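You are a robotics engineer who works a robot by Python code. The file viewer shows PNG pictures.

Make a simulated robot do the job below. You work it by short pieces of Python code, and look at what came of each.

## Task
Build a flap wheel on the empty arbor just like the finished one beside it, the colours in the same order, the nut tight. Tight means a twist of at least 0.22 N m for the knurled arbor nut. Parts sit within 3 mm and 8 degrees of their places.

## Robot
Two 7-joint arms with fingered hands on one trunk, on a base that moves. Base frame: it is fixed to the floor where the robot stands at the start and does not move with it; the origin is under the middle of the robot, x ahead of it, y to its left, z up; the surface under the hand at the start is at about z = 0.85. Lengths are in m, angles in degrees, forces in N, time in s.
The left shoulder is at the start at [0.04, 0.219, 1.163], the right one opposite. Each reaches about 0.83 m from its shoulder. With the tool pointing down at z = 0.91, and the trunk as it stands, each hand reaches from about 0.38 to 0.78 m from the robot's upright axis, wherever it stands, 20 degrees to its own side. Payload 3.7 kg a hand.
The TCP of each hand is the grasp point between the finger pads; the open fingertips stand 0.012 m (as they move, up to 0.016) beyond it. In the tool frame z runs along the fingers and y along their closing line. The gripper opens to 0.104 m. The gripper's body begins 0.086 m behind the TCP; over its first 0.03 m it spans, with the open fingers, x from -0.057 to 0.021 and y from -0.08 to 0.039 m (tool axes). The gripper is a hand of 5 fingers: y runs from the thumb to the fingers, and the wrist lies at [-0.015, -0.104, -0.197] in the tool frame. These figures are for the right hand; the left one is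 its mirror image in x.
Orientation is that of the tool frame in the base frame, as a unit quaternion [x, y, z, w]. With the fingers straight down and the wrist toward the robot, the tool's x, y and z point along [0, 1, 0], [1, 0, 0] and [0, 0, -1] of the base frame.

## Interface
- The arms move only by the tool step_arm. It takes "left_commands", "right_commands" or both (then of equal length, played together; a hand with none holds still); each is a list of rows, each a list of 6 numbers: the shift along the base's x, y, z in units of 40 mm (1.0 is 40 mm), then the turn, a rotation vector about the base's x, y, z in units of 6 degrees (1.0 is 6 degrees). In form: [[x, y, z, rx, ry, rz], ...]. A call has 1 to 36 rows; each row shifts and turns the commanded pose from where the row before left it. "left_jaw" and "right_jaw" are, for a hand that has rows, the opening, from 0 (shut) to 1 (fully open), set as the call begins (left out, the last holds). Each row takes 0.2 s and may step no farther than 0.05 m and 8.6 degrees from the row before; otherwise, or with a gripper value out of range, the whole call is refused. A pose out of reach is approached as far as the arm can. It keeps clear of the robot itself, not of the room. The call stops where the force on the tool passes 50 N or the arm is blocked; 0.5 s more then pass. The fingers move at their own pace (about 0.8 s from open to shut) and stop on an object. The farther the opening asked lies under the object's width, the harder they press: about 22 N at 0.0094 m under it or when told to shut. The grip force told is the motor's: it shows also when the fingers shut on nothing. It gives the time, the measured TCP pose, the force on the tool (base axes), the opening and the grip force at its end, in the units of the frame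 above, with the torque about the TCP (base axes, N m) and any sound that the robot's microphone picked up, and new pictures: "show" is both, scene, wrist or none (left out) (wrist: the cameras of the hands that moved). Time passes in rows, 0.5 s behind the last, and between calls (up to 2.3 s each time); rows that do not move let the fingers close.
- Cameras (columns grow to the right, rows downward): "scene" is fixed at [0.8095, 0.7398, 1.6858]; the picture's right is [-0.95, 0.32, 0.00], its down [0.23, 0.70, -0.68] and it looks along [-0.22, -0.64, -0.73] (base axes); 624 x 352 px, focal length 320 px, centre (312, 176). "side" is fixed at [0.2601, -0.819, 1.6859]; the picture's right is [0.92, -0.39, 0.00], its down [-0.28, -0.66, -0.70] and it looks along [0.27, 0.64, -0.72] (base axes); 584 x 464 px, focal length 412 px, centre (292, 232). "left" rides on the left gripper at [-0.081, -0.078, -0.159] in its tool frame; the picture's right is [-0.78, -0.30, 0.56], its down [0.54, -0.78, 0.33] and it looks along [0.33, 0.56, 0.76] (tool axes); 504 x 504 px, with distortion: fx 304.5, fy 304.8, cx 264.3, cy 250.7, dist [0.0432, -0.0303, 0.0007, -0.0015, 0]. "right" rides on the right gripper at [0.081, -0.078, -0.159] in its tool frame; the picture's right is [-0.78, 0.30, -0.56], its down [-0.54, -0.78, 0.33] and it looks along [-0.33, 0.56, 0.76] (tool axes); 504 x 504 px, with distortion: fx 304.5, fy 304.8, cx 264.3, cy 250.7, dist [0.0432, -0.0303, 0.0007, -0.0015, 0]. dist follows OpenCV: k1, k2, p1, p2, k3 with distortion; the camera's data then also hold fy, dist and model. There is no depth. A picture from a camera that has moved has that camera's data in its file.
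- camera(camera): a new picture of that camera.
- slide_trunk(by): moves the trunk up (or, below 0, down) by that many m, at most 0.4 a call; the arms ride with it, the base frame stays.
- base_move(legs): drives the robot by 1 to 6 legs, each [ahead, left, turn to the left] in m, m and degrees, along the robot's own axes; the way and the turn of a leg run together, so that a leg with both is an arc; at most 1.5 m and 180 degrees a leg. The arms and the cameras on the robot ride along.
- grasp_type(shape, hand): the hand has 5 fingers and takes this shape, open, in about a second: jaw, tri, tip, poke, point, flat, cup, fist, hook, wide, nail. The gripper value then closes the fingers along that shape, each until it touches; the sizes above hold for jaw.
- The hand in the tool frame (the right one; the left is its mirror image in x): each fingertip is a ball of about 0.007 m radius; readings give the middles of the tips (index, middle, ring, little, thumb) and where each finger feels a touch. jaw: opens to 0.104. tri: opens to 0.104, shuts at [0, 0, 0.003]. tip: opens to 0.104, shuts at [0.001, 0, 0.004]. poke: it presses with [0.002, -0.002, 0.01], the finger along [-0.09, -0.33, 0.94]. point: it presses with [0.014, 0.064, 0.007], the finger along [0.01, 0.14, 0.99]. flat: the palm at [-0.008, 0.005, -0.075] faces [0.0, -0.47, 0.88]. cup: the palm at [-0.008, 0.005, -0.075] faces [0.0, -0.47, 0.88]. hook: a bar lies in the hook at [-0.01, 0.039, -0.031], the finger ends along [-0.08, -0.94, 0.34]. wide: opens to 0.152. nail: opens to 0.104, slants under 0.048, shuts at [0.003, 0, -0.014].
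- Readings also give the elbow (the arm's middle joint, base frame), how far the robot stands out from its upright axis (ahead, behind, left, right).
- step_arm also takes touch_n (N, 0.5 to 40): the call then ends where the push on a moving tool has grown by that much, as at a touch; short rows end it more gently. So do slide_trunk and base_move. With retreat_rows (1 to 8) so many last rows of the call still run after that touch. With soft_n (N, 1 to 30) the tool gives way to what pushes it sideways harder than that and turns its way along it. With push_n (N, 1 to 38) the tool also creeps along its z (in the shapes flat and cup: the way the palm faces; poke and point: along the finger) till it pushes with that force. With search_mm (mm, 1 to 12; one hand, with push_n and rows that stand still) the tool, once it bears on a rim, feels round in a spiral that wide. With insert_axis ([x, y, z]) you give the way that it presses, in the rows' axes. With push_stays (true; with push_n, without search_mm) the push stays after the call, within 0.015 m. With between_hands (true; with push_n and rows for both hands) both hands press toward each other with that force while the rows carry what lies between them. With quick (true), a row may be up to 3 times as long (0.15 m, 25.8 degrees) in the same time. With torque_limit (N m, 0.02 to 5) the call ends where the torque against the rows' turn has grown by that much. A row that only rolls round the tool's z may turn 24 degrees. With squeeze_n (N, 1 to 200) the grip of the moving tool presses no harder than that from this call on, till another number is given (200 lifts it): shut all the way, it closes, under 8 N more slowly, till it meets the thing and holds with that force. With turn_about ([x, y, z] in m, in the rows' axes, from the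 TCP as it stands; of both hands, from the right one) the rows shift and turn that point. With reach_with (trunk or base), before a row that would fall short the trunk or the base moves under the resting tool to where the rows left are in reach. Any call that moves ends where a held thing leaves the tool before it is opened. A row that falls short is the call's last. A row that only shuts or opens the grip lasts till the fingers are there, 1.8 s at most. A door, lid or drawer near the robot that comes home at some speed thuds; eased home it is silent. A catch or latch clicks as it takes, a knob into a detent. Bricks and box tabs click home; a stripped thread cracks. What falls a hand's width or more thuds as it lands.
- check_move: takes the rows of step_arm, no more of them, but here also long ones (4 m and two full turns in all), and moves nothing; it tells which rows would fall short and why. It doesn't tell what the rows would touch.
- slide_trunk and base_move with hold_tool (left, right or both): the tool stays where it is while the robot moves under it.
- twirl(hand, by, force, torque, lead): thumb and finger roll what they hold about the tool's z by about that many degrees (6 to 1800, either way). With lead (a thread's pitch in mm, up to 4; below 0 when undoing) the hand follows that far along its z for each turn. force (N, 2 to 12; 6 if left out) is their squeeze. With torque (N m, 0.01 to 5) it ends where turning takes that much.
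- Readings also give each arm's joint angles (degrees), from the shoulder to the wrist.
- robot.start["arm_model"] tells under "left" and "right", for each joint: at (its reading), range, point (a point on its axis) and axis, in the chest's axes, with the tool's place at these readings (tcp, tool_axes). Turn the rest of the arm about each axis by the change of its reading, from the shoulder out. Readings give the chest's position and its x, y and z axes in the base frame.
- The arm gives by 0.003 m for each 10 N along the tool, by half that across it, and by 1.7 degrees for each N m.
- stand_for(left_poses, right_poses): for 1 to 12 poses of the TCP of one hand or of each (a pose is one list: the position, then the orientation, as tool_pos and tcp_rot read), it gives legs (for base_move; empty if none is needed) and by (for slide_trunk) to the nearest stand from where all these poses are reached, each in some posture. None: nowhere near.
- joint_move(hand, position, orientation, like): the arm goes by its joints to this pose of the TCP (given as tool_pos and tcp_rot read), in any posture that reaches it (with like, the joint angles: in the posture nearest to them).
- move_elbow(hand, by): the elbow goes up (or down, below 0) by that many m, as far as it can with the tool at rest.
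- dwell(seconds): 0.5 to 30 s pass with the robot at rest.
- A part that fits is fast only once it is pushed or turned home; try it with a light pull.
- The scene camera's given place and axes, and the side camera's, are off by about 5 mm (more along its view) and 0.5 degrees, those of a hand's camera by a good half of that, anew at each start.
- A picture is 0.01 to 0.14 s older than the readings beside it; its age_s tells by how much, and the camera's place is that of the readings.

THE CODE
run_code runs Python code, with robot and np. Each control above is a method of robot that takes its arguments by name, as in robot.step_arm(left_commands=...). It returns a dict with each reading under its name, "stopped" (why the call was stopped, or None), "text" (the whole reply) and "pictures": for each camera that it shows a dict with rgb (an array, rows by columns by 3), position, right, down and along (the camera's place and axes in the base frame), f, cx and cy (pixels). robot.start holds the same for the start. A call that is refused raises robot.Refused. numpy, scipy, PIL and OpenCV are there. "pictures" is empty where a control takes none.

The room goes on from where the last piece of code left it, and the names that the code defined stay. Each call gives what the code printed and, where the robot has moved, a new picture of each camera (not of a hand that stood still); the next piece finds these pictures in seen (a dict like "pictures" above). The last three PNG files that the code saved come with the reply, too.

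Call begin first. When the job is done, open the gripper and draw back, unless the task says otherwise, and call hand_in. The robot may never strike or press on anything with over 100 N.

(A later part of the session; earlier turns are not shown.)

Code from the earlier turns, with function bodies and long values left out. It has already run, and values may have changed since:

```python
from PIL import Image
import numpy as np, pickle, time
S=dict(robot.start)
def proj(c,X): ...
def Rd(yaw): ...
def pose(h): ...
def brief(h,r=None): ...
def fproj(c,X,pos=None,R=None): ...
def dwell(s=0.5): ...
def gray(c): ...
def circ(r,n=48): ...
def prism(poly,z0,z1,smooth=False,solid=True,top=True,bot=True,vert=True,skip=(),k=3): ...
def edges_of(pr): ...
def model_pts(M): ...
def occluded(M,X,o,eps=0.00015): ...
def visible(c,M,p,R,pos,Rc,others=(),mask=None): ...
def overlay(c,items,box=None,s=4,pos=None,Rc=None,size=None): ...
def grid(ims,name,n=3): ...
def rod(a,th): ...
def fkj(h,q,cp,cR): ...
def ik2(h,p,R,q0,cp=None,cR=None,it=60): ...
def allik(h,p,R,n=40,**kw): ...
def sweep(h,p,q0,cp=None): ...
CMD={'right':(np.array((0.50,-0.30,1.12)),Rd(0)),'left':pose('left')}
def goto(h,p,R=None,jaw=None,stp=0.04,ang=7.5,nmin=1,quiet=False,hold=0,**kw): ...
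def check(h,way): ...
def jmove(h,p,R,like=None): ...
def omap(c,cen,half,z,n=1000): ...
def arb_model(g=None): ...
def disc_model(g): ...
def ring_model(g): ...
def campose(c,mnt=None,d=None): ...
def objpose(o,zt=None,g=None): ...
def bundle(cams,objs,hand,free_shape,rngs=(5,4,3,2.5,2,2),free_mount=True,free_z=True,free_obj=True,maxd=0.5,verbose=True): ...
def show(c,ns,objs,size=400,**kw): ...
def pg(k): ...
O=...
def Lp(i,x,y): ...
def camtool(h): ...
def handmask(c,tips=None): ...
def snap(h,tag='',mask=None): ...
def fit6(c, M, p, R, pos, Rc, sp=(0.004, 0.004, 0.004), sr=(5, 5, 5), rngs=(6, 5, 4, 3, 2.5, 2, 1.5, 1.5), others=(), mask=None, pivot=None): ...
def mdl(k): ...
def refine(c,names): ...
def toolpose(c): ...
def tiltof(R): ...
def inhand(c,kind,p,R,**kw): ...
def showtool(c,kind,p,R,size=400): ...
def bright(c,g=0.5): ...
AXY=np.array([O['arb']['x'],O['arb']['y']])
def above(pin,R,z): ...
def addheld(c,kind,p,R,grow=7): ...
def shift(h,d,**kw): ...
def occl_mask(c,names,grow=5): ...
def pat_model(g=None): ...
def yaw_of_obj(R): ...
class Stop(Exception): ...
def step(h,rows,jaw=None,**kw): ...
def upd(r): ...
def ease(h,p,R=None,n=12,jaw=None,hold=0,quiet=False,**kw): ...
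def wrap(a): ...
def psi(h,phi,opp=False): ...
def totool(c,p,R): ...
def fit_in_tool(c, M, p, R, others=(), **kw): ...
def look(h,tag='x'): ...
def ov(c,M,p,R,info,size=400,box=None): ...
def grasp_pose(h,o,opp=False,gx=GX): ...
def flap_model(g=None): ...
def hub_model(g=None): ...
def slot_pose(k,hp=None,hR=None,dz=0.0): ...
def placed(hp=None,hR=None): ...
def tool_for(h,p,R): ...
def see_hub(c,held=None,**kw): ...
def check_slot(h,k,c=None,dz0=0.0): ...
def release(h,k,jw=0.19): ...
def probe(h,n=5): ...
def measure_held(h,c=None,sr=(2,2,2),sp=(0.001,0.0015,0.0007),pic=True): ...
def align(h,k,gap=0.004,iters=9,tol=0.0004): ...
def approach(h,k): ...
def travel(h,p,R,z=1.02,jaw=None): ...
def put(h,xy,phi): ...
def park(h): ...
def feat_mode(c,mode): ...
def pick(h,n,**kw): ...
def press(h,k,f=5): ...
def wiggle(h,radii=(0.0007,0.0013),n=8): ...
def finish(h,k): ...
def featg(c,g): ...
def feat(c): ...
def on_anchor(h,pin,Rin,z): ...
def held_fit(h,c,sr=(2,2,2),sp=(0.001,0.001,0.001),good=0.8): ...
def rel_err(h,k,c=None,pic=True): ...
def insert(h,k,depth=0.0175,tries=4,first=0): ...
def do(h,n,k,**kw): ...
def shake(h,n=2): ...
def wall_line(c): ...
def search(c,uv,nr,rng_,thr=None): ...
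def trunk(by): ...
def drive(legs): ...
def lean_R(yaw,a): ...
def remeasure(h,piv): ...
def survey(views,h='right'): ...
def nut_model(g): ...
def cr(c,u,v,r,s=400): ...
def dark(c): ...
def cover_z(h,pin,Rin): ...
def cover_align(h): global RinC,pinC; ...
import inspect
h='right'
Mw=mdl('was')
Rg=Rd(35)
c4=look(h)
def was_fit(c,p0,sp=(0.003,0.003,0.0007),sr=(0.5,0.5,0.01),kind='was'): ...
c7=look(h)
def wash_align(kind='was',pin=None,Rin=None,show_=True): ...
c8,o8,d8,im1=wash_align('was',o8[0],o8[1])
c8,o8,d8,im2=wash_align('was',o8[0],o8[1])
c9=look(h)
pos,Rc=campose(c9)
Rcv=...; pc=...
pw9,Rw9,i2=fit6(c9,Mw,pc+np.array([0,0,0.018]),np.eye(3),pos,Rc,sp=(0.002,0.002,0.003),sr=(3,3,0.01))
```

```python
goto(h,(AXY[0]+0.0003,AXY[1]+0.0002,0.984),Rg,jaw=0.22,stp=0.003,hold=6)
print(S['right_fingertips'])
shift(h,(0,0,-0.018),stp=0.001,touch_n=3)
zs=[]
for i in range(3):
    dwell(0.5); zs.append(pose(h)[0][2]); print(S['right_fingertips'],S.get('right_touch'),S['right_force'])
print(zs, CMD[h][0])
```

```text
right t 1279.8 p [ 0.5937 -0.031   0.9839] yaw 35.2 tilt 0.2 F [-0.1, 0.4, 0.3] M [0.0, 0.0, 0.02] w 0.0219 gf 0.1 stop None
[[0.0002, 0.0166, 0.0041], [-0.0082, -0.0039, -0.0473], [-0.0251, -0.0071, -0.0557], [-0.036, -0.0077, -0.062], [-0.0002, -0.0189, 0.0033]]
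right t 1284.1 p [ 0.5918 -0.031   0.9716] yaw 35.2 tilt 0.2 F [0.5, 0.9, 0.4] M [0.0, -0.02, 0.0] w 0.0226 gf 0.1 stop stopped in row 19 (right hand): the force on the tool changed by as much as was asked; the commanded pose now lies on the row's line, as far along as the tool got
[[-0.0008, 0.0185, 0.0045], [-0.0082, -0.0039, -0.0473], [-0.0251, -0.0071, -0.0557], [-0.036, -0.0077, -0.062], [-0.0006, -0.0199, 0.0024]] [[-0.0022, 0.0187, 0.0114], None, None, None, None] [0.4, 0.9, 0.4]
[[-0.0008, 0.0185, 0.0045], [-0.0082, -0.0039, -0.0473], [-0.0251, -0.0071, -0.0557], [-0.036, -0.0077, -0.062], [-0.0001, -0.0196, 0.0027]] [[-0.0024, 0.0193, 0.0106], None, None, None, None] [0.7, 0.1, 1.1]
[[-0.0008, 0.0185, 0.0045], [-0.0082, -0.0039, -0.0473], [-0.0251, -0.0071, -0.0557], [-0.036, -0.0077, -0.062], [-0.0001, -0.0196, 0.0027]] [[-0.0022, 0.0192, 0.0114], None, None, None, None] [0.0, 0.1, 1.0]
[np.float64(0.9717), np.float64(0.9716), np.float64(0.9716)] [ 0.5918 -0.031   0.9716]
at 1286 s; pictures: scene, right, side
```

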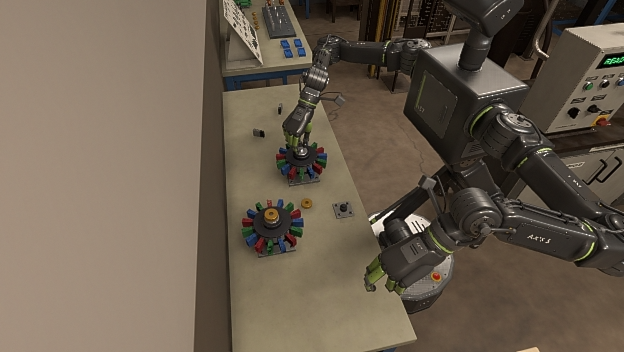

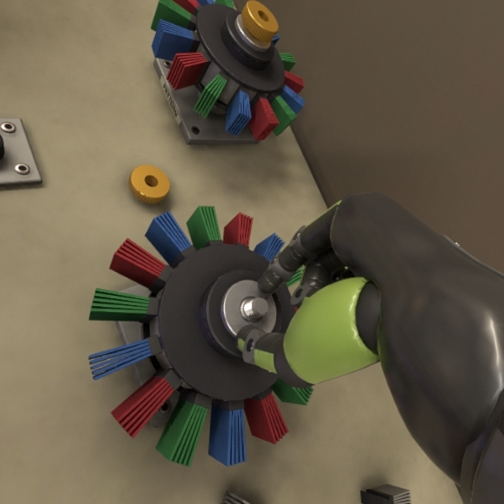

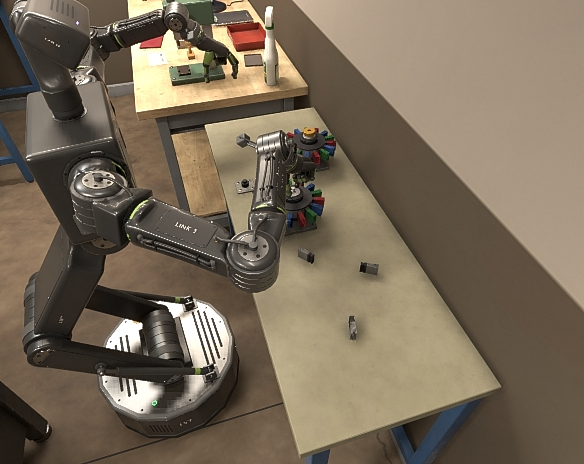

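```python
shift(h,(0,0,0.03),stp=0.01)
N=np.array([O['nut']['x'],O['nut']['y']])
print([(m['z0'],m['z1'],np.linalg.norm(m['poly'][0])) for m in mdl('nut')])
print([(m['z0'],m['z1'],np.linalg.norm(m['poly'][0])) for m in mdl('db')])
travel(h,(N[0],N[1],0.985),Rd(35),z=1.02,jaw=0.5)
c10=look(h)
Mn=mdl('nut')
p10,R10,im=was_fit(c10,(N[0],N[1],0.8503),kind='nut')
grid([im],'a.png',1)
```

```text
right t 1286.9 p [ 0.5926 -0.0312  1.0011] yaw 35.2 tilt 0.2 F [0.4, 0.5, -0.8] M [0.04, 0.0, -0.01] w 0.0228 gf 0.1 stop None
[(np.float64(0.0037711905453853365), np.float64(0.01472002417895998), np.float64(0.018041006085689825)), (0, np.float64(0.01472002417895998), np.float64(0.006091805282586235))]
[(0, 0.003, np.float64(0.05340524469177279)), (0.003, np.float64(0.017494561769345357), np.float64(0.028527149189314163)), (0.003, np.float64(0.017494561769345357), np.float64(0.008003784508953197))]
nut [0.6205 0.1155 0.8502] 74 0.26 0.93 in tool mm [  0.3466  -1.552  133.3595]
at 1291 s; pictures: scene, right, side, a.png
```

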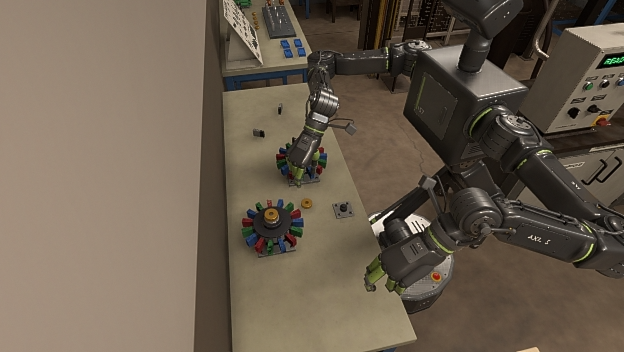

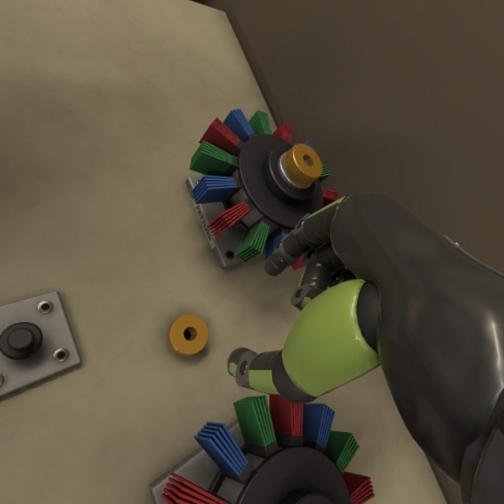

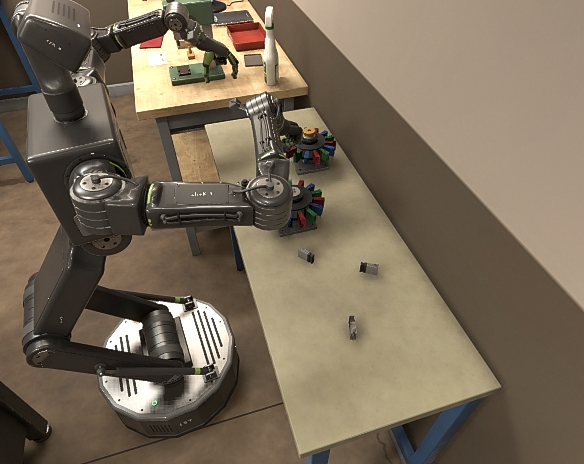

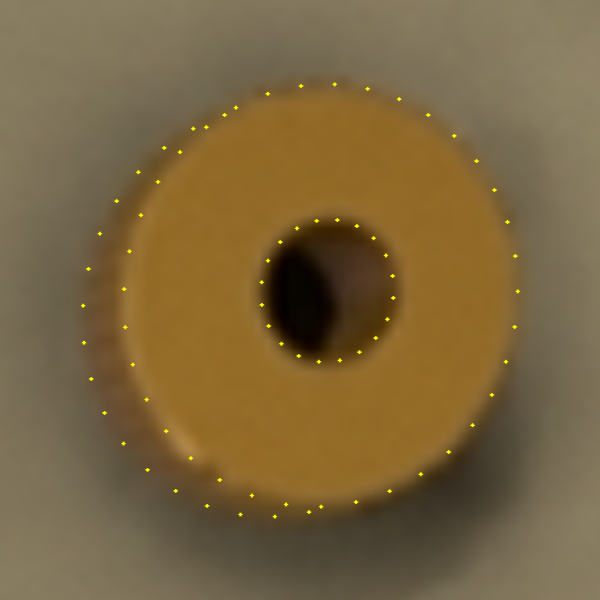

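```python
N=p10[:2].copy()
goto(h,(N[0],N[1],0.925),Rg,jaw=0.47,stp=0.005,touch_n=4)
c11=look(h); p11,R11,im=was_fit(c11,(N[0],N[1],0.8503),kind='nut')
grid([im],'a.png',1)
```

```text
right t 1293.7 p [0.622  0.1172 0.9251] yaw 35.1 tilt 0.4 F [0.0, 0.1, -0.5] M [-0.01, 0.03, -0.04] w 0.0491 gf 0.1 stop None
nut [0.62   0.1154 0.8507] 71 0.27 0.96 in tool mm [-0.0808 -3.1887 74.4273]
at 1294 s; pictures: scene, right, side, a.png
```

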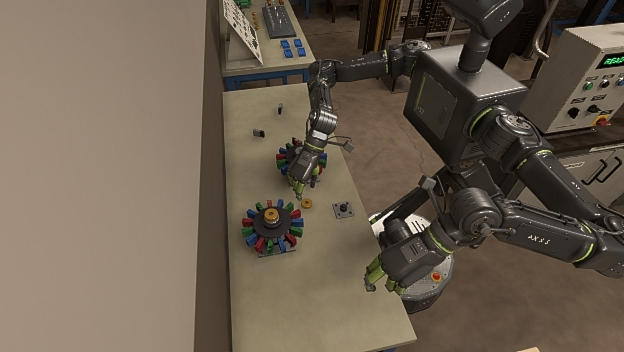

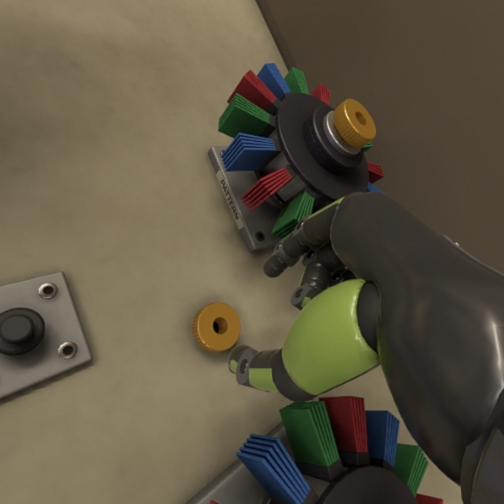

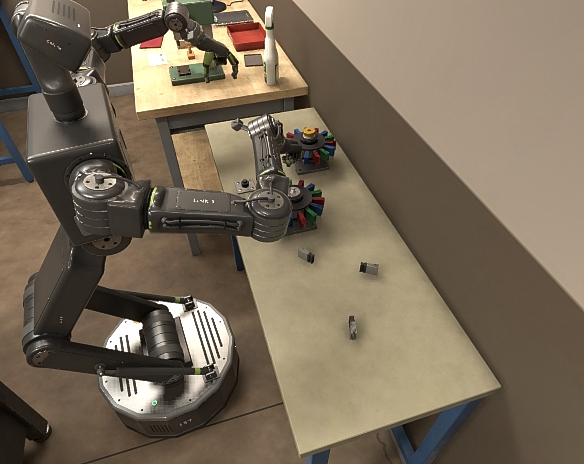

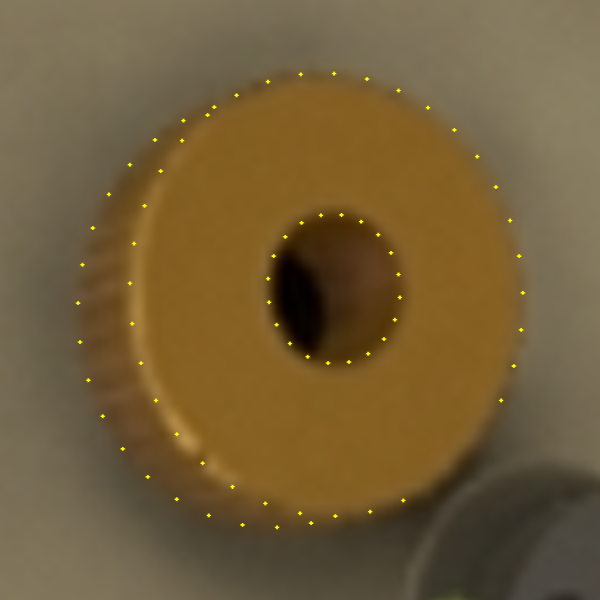

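```python
pos,Rc=campose(c11)
pp=np.array([O['pat']['x'],O['pat']['y'],0.9613])
pq,Rq,info=fit6(c11,Mn,pp,np.eye(3),pos,Rc,sp=(0.002,0.002,0.003),sr=(0.5,0.5,0.01))
print(pq,info)
im1=overlay(c11,[(Mn,pq,Rq)],pos=pos,Rc=Rc,size=600,box=(305,85,390,170))
im2=Image.fromarray(c11['rgb'][85:170,305:390]).resize((600,600),Image.BICUBIC)
im3=Image.fromarray(c9['rgb'][160:225,115:180]).resize((600,600),Image.BICUBIC)
grid([im1,im2,im3],'a.png',3)
```

```text
[0.7486 0.2055 0.9616] {'n': 74, 'med': 0.23, 'inl': 0.95, 'sd': array([0.0011, 0.0004, 0.0005, 0.0061, 0.0057, 0.0002])}
at 1294 s; pictures: a.png
```

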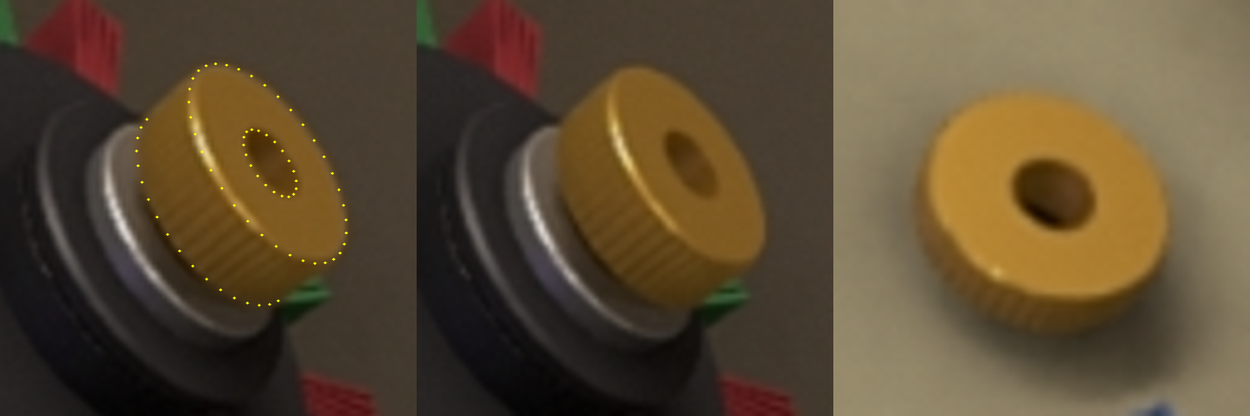

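```python
off=np.array([-0.0012,-0.0012])
goto(h,(N[0]+off[0],N[1]+off[1],0.885),Rg,stp=0.004,touch_n=3)
c12=look(h); p12,R12,im=was_fit(c12,(N[0],N[1],0.8503),kind='nut',sp=(0.003,0.003,0.001))
grid([im],'a.png',1)
print(S.get('right_touch'))
```

```text
right t 1296.4 p [0.6201 0.1155 0.8848] yaw 35.1 tilt 0.4 F [-0.5, -0.2, 0.1] M [0.01, -0.02, -0.01] w 0.0491 gf 0.0 stop None
nut [0.621  0.114  0.8501] 67 0.23 0.93 in tool mm [-1.6358 -0.327  34.6909]
None
at 1296 s; pictures: scene, right, side, a.png
```

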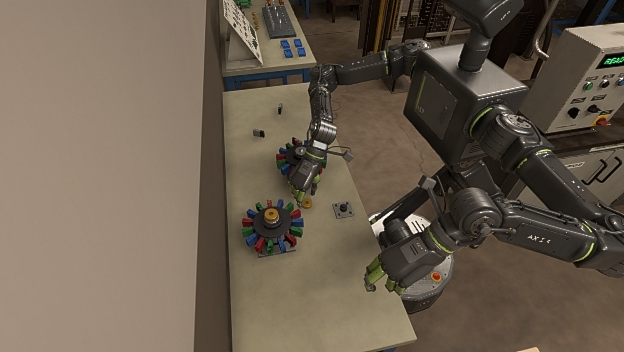

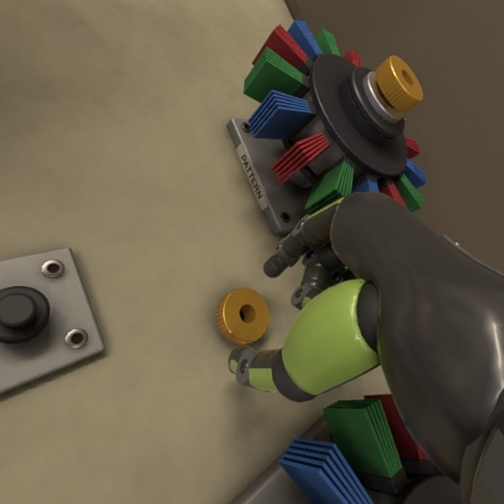

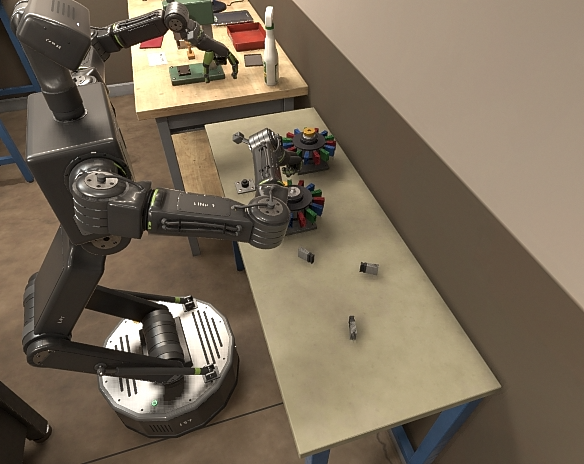

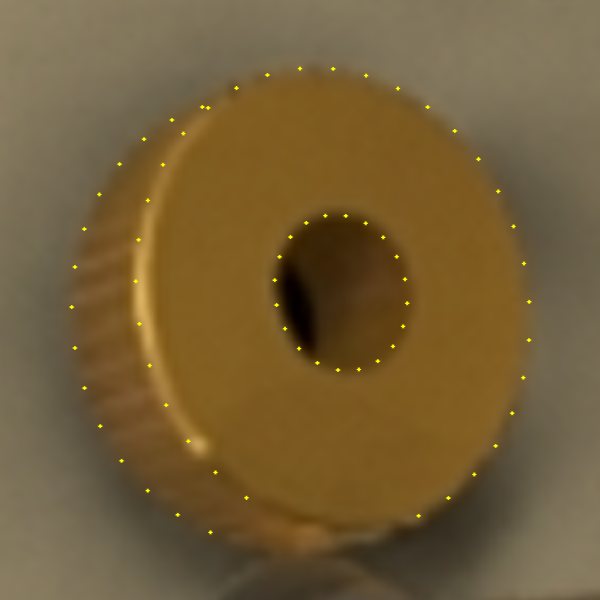

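```python
from PIL import ImageDraw
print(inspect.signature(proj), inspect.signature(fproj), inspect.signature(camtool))
def tipov(c,box=(210,240,310,390),s=6):
    pos,Rc=campose(c)
    tp,tR=c['tp'],c['tR']
    im=Image.fromarray(c['rgb'][box[1]:box[3],box[0]:box[2]]).resize(((box[2]-box[0])*s,(box[3]-box[1])*s),Image.BICUBIC)
    d=ImageDraw.Draw(im)
    import cv2
    K=np.array([[c['f'],0,c['cx']],[0,c['fy'],c['cy']],[0,0,1.]])
    for i in (0,4):
        P=tp+tR@np.array(c['tips'][i])
        for Rtry in (Rc,):
            q=Rtry.T@(P-pos) if abs((Rtry.T@(P-pos))[2])>abs((Rtry@(P-pos))[2]) else Rtry@(P-pos)
            uv=cv2.projectPoints(q[None],np.zeros(3),np.zeros(3),K,np.array(c['dist'],float))[0].ravel()
            r=0.007/q[2]*c['f']*s
            u,v=(uv[0]+0.5-box[0])*s,(uv[1]+0.5-box[1])*s
            d.ellipse([u-r,v-r,u+r,v+r],outline=(255,255,0))
    return im
grid([tipov(c12),tipov(c7),tipov(c4)],'a.png',3)
```

```text
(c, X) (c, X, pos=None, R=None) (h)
at 1296 s; pictures: a.png
```

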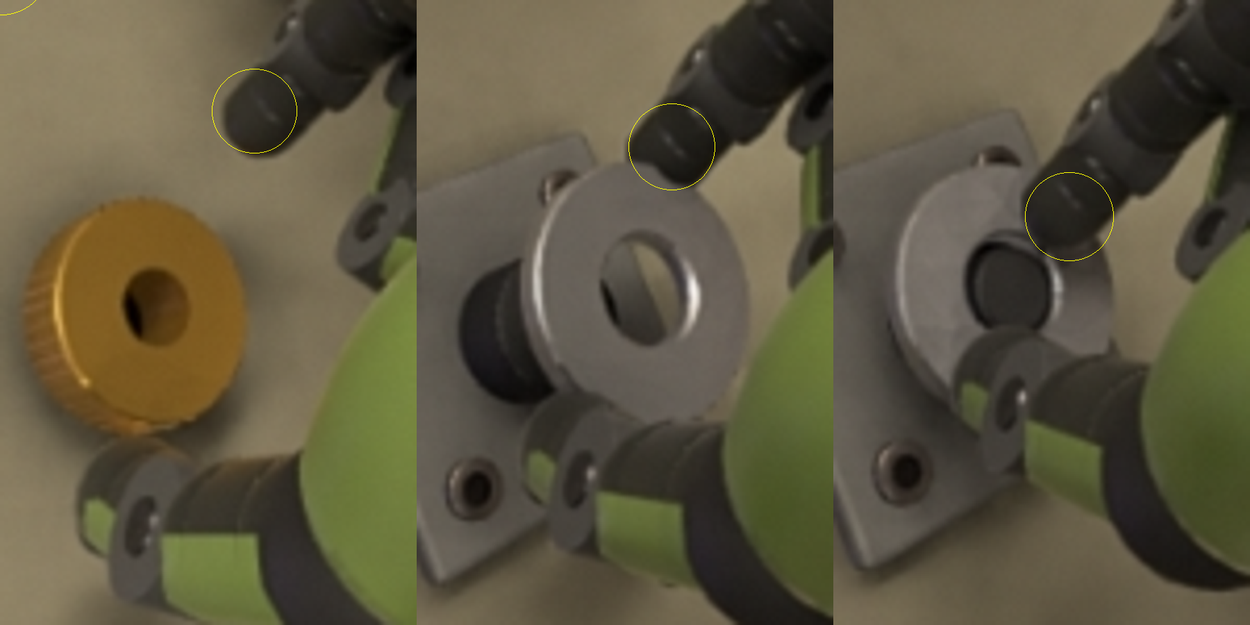

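```python
d=Rg@np.array([-0.0013,0.0004,0])
goto(h,(CMD[h][0][0]+d[0],CMD[h][0][1]+d[1],0.8650),Rg,stp=0.002,touch_n=3,hold=2)
def nut_tool(pin=(0,0,0.0147),sp=(0.003,0.003,0.0012),sr=(0.7,0.7,0.7)):
    c=look(h)
    o=inhand(c,'nut',np.array(pin,float),pose(h)[1].T,sp=sp,sr=sr)
    print('nut in tool',o[0]*1000,'axis',o[1][:,2],o[2]['n'],o[2]['inl'],o[2]['sd'][:3]*1000)
    return c,o
c13,o13=nut_tool()
grid([showtool(c13,'nut',o13[0],o13[1],size=600)],'a.png',1)
print(S['right_fingertips'],S.get('right_touch'))
```

```text
right t 1299.2 p [0.6218 0.1147 0.865 ] yaw 35.1 tilt 0.4 F [-0.9, 0.5, 0.1] M [-0.01, 0.0, -0.02] w 0.0491 gf 0.1 stop None
nut in tool [ 0.5584 -1.4247 14.505 ] axis [-0.0015  0.0064 -1.    ] 72 0.92 [0.3107 0.3031 0.543 ]
[[0.0008, 0.0316, 0.0044], [-0.0091, -0.0042, -0.0466], [-0.0251, -0.0071, -0.0557], [-0.036, -0.0077, -0.062], [-0.0004, -0.0316, 0.0032]] None
at 1299 s; pictures: scene, right, side, a.png
```

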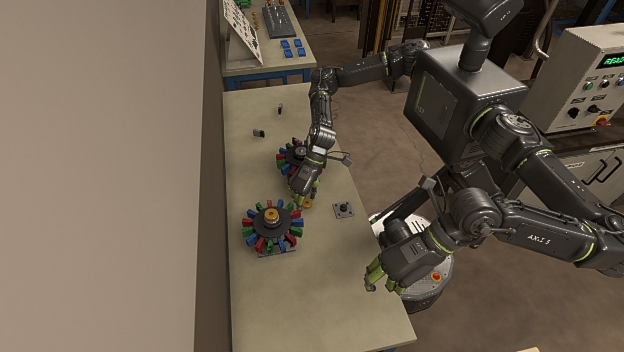

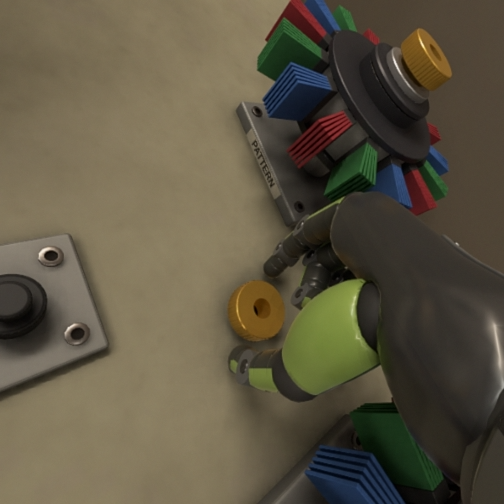

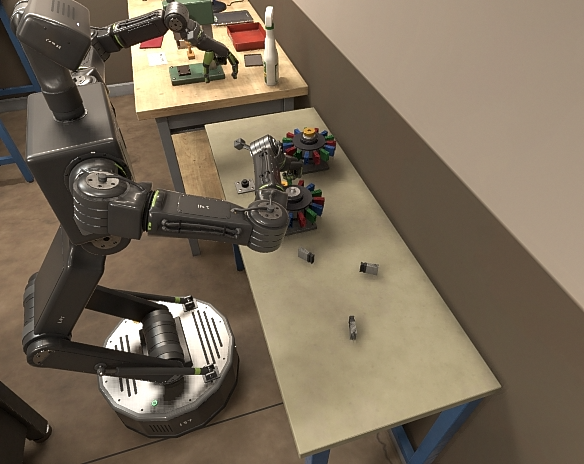

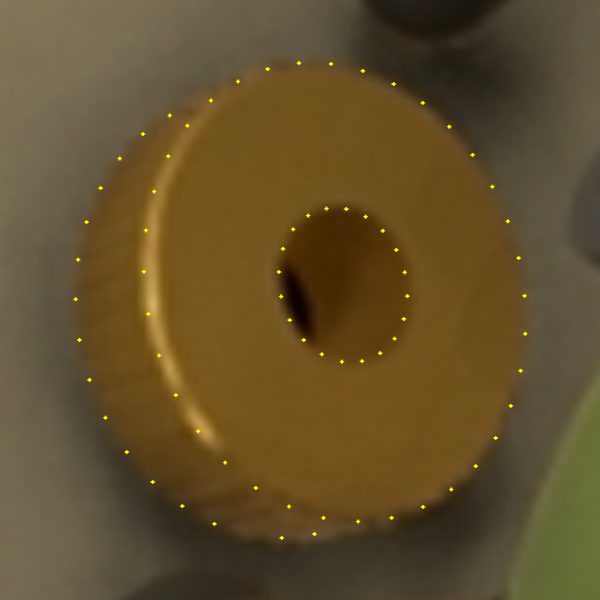

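```python
shift(h,Rg@np.array([0.0003,-0.0005,0.0007]),stp=0.001)
step(h,[[0]*6]*8,0.0,squeeze_n=7)
brief(h); print(S['right_fingertips'],S.get('right_touch'))
shift(h,(0,0,0.006),stp=0.0015)
shift(h,(0,0,0.03),stp=0.004,touch_n=4)
c14,o14=nut_tool(o13[0],sr=(4,4,0.5))
print(S['right_fingertips'],S.get('right_touch'))
grid([showtool(c14,'nut',o14[0],o14[1],size=600)],'a.png',1)
```

```text
right t 1299.6 p [0.6216 0.1133 0.8635] yaw 35.1 tilt 0.4 F [-0.5, 0.2, 0.4] M [-0.02, 0.02, 0.0] w 0.0491 gf 0.1 stop None
right t 1302.2 p [0.6215 0.1133 0.8632] yaw 35.1 tilt 0.4 F [-0.7, -0.5, -0.3] M [0.0, 0.05, 0.02] w 0.0311 gf 7.3 stop None
[[-0.0006, 0.0206, 0.0036], [-0.0078, -0.0021, -0.0589], [-0.0251, -0.0053, -0.0655], [-0.036, -0.0055, -0.0696], [0.0002, -0.0237, 0.0024]] [[0.0003, 0.0165, 0.0033], None, None, None, [0.0004, -0.0177, 0.0031]]
right t 1303.6 p [0.621  0.1151 0.8696] yaw 35.1 tilt 0.4 F [-0.4, -1.1, -0.2] M [-0.02, 0.01, -0.03] w 0.0311 gf 7.1 stop None
right t 1305.7 p [0.6201 0.1143 0.9013] yaw 35.1 tilt 0.3 F [0.8, -0.2, -1.0] M [0.05, 0.04, -0.03] w 0.0311 gf 7.3 stop None
nut in tool [ 0.0791 -0.6362 13.8929] axis [ 0.01   -0.0213 -0.9997] 51 0.92 [0.4206 0.527  0.7535]
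[[-0.0006, 0.0206, 0.0036], [-0.0078, -0.0021, -0.0589], [-0.0251, -0.0053, -0.0655], [-0.036, -0.0055, -0.0696], [0.0002, -0.0237, 0.0024]] [[0.0, 0.0162, 0.0043], None, None, None, [0.0003, -0.0179, 0.0031]]
at 1306 s; pictures: scene, right, side, a.png
```

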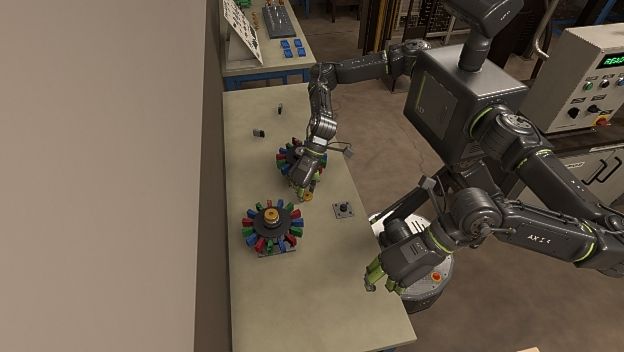

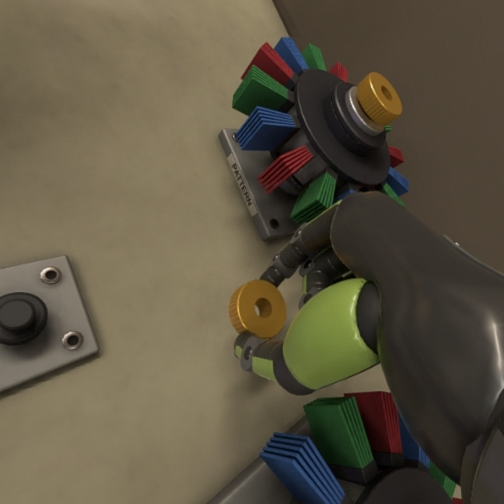

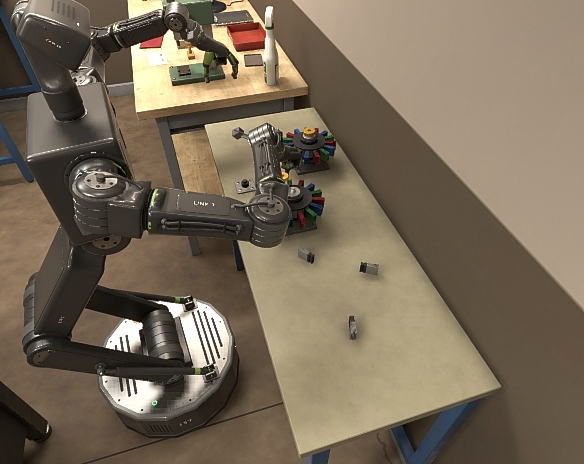

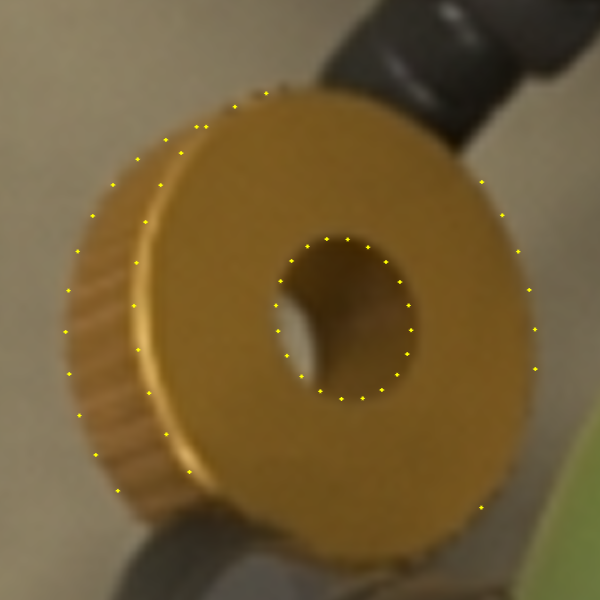

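```python
pinN=np.array([0.0001,-0.0007,0.0137]); RinN=o14[1]
shift(h,(0,0,0.05),stp=0.005,touch_n=4)
ease(h,(CMD[h][0][0],CMD[h][0][1],1.015),Rg,n=6)
tgt=above(pinN,Rg,0.980); print(tgt)
ease(h,(tgt[0],tgt[1],1.015),Rg,n=12)
ease(h,tgt,Rg,n=5,hold=2)
print(S['right_joint angles'], S["right joints allow a turn about the tool's z of"])
for yw in (60,80,100,120,-20,-40,-60,-80,-100):
    r=check(h,[(tgt,Rd((35+yw)/2)),(tgt,Rd(yw))]); print(yw,(r if isinstance(r,str) else r['text']).split('\n')[0][:200])
```

```text
right t 1308.3 p [0.6205 0.1147 0.9494] yaw 35.1 tilt 0.3 F [-0.6, 0.2, -0.3] M [0.01, 0.01, -0.02] w 0.0306 gf 7.3 stop None
right t 1309.8 p [0.6208 0.1148 1.0151] yaw 35.1 tilt 0.4 F [0.2, -0.3, -1.3] M [-0.01, -0.02, 0.0] w 0.0306 gf 7.4 stop None
[ 0.593  -0.0287  0.9937]
right t 1312.6 p [ 0.5936 -0.027   1.0138] yaw 35.1 tilt 0.3 F [0.6, 0.6, -1.1] M [0.02, 0.02, 0.01] w 0.0306 gf 6.9 stop None
right t 1314.0 p [ 0.5944 -0.0275  0.9937] yaw 35.1 tilt 0.4 F [-0.1, -0.4, -0.1] M [0.0, -0.01, -0.04] w 0.0306 gf 6.6 stop None
[82.9, 47.0, -75.5, 113.9, 69.5, -68.5, 33.0] [150.0, -180.0]
60 every row is in reach
80 every row is in reach
100 every row is in reach
120 every row is in reach
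-20 every row is in reach
-40 every row is in reach
-60 every row is in reach
-80 every row is in reach
-100 every row is in reach
at 1314 s; pictures: scene, right, side
```

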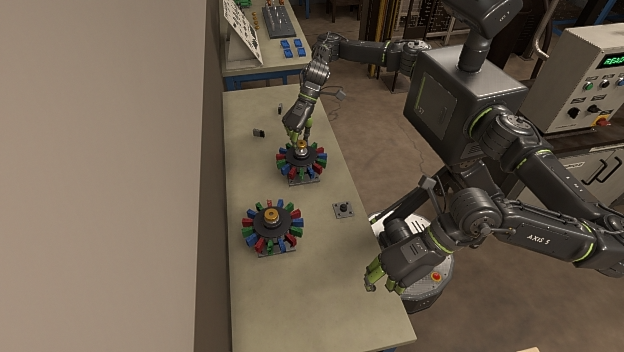

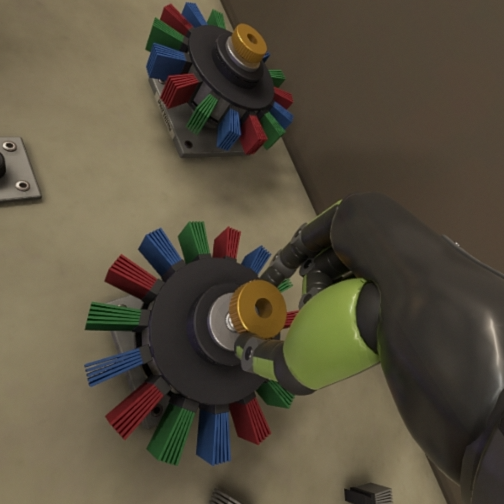

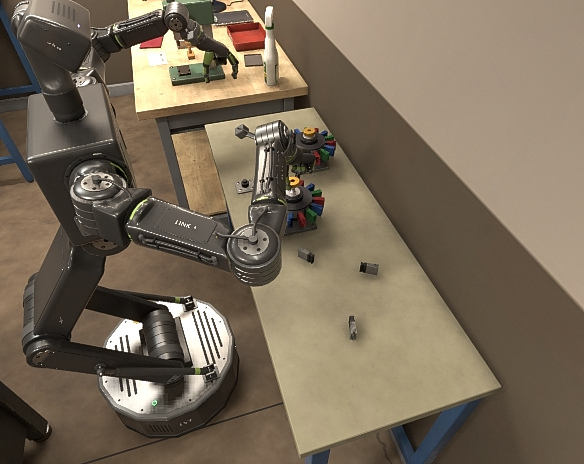

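```python
RN=Rd(80)
ease(h,above(pinN,RN,0.976),RN,n=12,hold=2)
def nut_align(sp=(0.001,0.001,0.0006)):
    global RinN
    c=look(h)
    o=inhand(c,'nut',pinN,RinN,sp=sp,sr=(4,4,0.5))
    tp,tR=c['tp'],c['tR']; pos,Rc=campose(c)
    pn=tp+tR@o[0]; Rn=tR@o[1]
    pc,Rcv,info=fit6(dark(c),mdl('db'),np.array([AXY[0],AXY[1],0.936]),np.eye(3),pos,Rc,sp=(0.003,0.003,0.0008),sr=(0.5,0.5,0.01),others=[(Mn,pn,Rn),(Mw,np.array([AXY[0],AXY[1],0.9545]),np.eye(3))])
    pw,Rw,i2=fit6(c,Mw,pc+np.array([0,0,0.019]),np.eye(3),pos,Rc,sp=(0.002,0.002,0.0005),sr=(0.5,0.5,0.01),others=[(Mn,pn,Rn)])
    print('in hand',o[0]*1000,'axis',Rn[:,2],o[2]['n'],o[2]['inl'],'| cover',pc,info['n'],info['inl'],'\n cover-nut',(pc-pn)*1000,'washer-nut',(pw-pn)*1000,i2['n'],i2['inl'])
    im=overlay(c,[(Mn,pn,Rn),(Mw,pw,Rw),(mdl('db'),pc,Rcv)],pos=pos,Rc=Rc,size=700,box=(170,250,310,390))
    return c,o,pc-pn,pw-pn,im
c15,o15,dc,dw,im=nut_align()
grid([im],'a.png',1)
```

```text
right t 1316.9 p [ 0.5945 -0.0274  0.9898] yaw 79.9 tilt 0.3 F [0.9, 0.1, -1.6] M [-0.03, 0.03, 0.01] w 0.0312 gf 7.1 stop None
in hand [ 0.8612 -0.9846 13.6911] axis [-0.0124  0.0006  0.9999] 52 0.9 | cover [ 0.5926 -0.0287  0.9351] 99 0.69 
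 cover-nut [ -0.9382  -0.469  -40.9598] washer-nut [ -0.5304  -0.0332 -21.9226] 36 0.69
at 1317 s; pictures: scene, right, side, a.png
```

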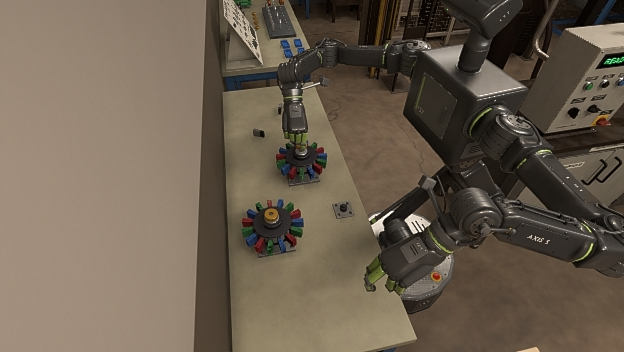

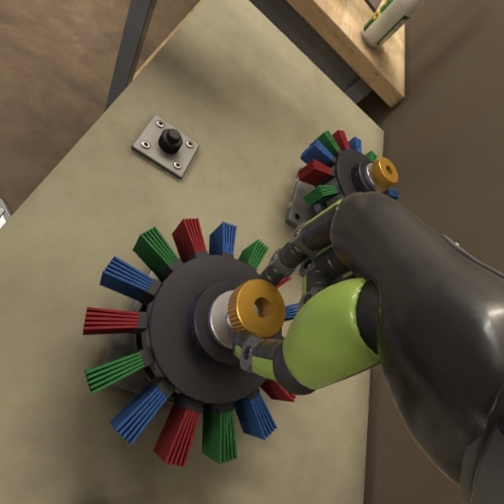

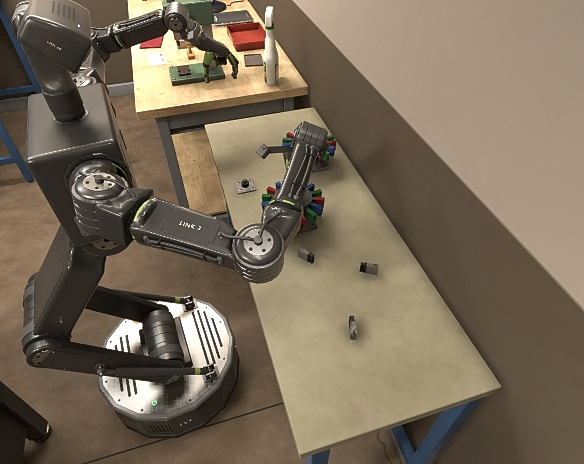

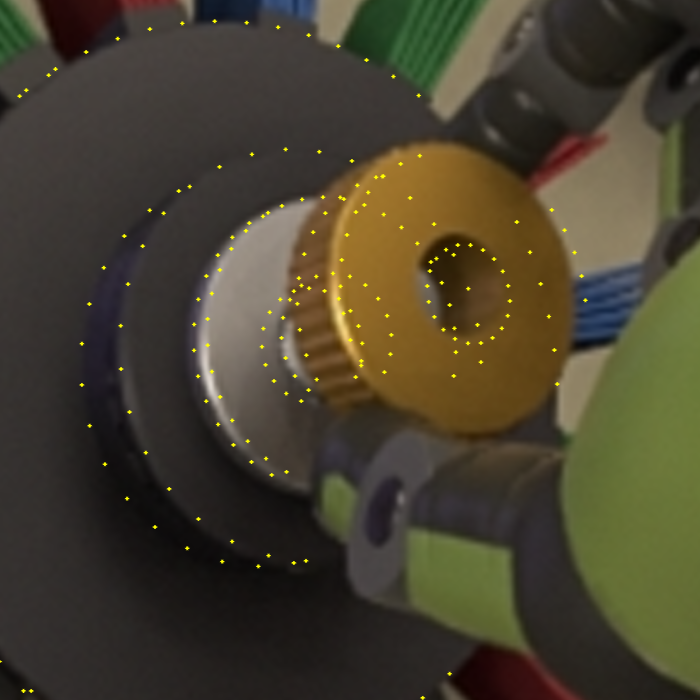

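```python
ct=camtool('right'); print(ct)
def nut_align(c=None,sp=(0.001,0.001,0.0005),zc=0.936):
    if c is None: c=look(h)
    o=inhand(c,'nut',pinN,RinN,sp=sp,sr=(4,4,0.5))
    tp,tR=c['tp'],c['tR']
    pos=tp+tR@ct[0]; Rc=tR@ct[1]
    pn=tp+tR@o[0]; Rn=tR@o[1]
    pc,Rcv,info=fit6(dark(c),mdl('db'),np.array([AXY[0],AXY[1],zc]),np.eye(3),pos,Rc,sp=(0.003,0.003,0.0008),sr=(0.5,0.5,0.01),others=[(Mn,pn,Rn),(Mw,np.array([AXY[0],AXY[1],0.9545]),np.eye(3))])
    pw,Rw,i2=fit6(c,Mw,pc+np.array([0,0,0.019]),np.eye(3),pos,Rc,sp=(0.002,0.002,0.0005),sr=(0.5,0.5,0.01),others=[(Mn,pn,Rn)])
    print('in hand',o[0]*1000,'axis',Rn[:,2],o[2]['n'],o[2]['inl'],'| cover',pc,info['n'],info['inl'],'\n cover-nut',(pc-pn)*1000,'washer-nut',(pw-pn)*1000,i2['n'],i2['inl'])
    im=overlay(c,[(Mn,pn,Rn),(Mw,pw,Rw),(mdl('db'),pc,Rcv)],pos=pos,Rc=Rc,size=700,box=(170,250,310,390))
    return c,o,pc-pn,pw-pn,im
print(campose(c15), c15['tp']+c15['tR']@ct[0], c15['tR']@ct[1])
c15,o15,dc,dw,im=nut_align(c15)
grid([im],'a.png',1)
```

```text
(array([ 0.0815, -0.0774, -0.1571]), array([[-0.7778, -0.5306, -0.3368],
       [ 0.2939, -0.7808,  0.5514],
       [-0.5555,  0.3299,  0.7632]]))
(array([ 0.4987, -0.0883,  1.1462]), array([[ 0.8159,  0.3853,  0.4311],
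       [ 0.152 , -0.8623,  0.483 ],
       [ 0.5578, -0.3285, -0.7622]])) [ 0.5001 -0.0889  1.1467] [[ 0.8152  0.3867  0.4312]
 [ 0.1542 -0.8625  0.482 ]
 [ 0.5583 -0.3264 -0.7627]]
in hand [ 0.8642 -0.9808 13.6962] axis [-0.0121  0.0006  0.9999] 52 0.9 | cover [ 0.5941 -0.0296  0.9355] 100 0.66 
 cover-nut [  0.5338  -1.3774 -40.5961] washer-nut [  0.9832  -0.894  -21.5383] 35 0.66
at 1317 s; pictures: a.png
```

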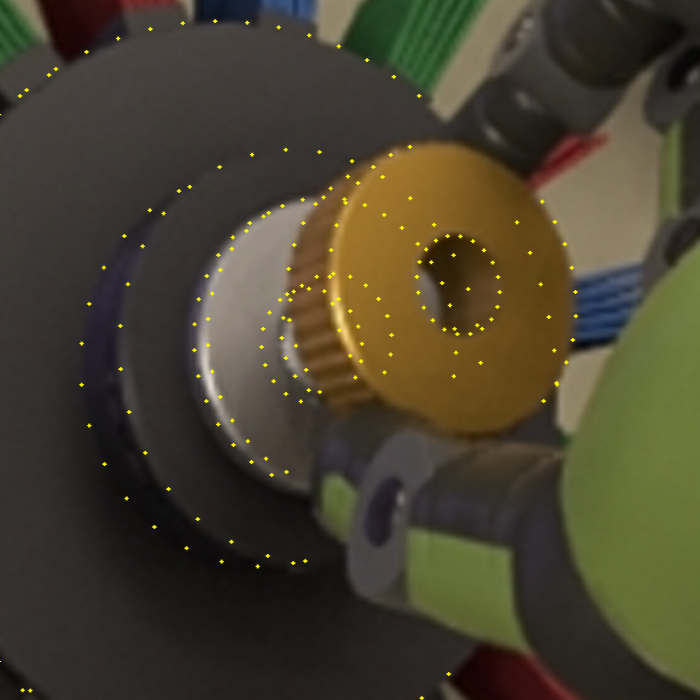

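```python
shift(h,(0.0007,-0.0011,-0.003),stp=0.001,hold=2)
c15,o15,dc,dw,im=nut_align()
dd=(dc+dw)/2
shift(h,(0.8*dd[0],0.8*dd[1],0),stp=0.001,hold=1)
shift(h,(0,0,-0.012),stp=0.001,touch_n=3)
print(S['right_fingertips'],S.get('right_touch'))
c16,o16,dc,dw,im2=nut_align()
grid([im,im2],'a.png',2)
```

```text
right t 1318.3 p [ 0.5946 -0.0281  0.9861] yaw 79.9 tilt 0.3 F [1.4, 0.0, -0.7] M [0.0, -0.01, 0.01] w 0.0312 gf 6.9 stop None
in hand [ 0.8622 -0.9567 13.7206] axis [-0.0116  0.0013  0.9999] 53 0.92 | cover [ 0.5929 -0.0281  0.9352] 100 0.63 
 cover-nut [ -0.7036   0.8164 -37.2219] washer-nut [ -1.0867   0.5915 -18.1053] 35 0.74
right t 1318.8 p [ 0.5944 -0.0288  0.9862] yaw 79.9 tilt 0.3 F [-1.0, 0.2, -1.2] M [-0.04, -0.01, -0.01] w 0.0312 gf 6.9 stop None
right t 1321.3 p [ 0.5941 -0.028   0.9826] yaw 79.9 tilt 0.2 F [0.3, -1.3, -0.8] M [-0.06, 0.02, -0.03] w 0.0314 gf 7.0 stop stopped in row 10 (right hand): the force on the tool changed by as much as was asked; the commanded pose now lies on the row's line, as far along as the tool got
[[0.0008, 0.0216, 0.0041], [-0.0078, -0.0021, -0.0589], [-0.0251, -0.0053, -0.0655], [-0.036, -0.0055, -0.0696], [0.0015, -0.0242, 0.0032]] [[0.0018, 0.0154, 0.0041], None, None, None, [-0.0001, -0.0188, 0.0029]]
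in hand [ 0.7475 -0.9953 13.5791] axis [-0.0062 -0.018   0.9998] 52 0.92 | cover [ 0.5934 -0.0286  0.936 ] 99 0.72 
 cover-nut [  0.1082   0.2324 -33.0572] washer-nut [  0.5398   0.8709 -14.0441] 27 0.59
at 1321 s; pictures: scene, right, side, a.png
```

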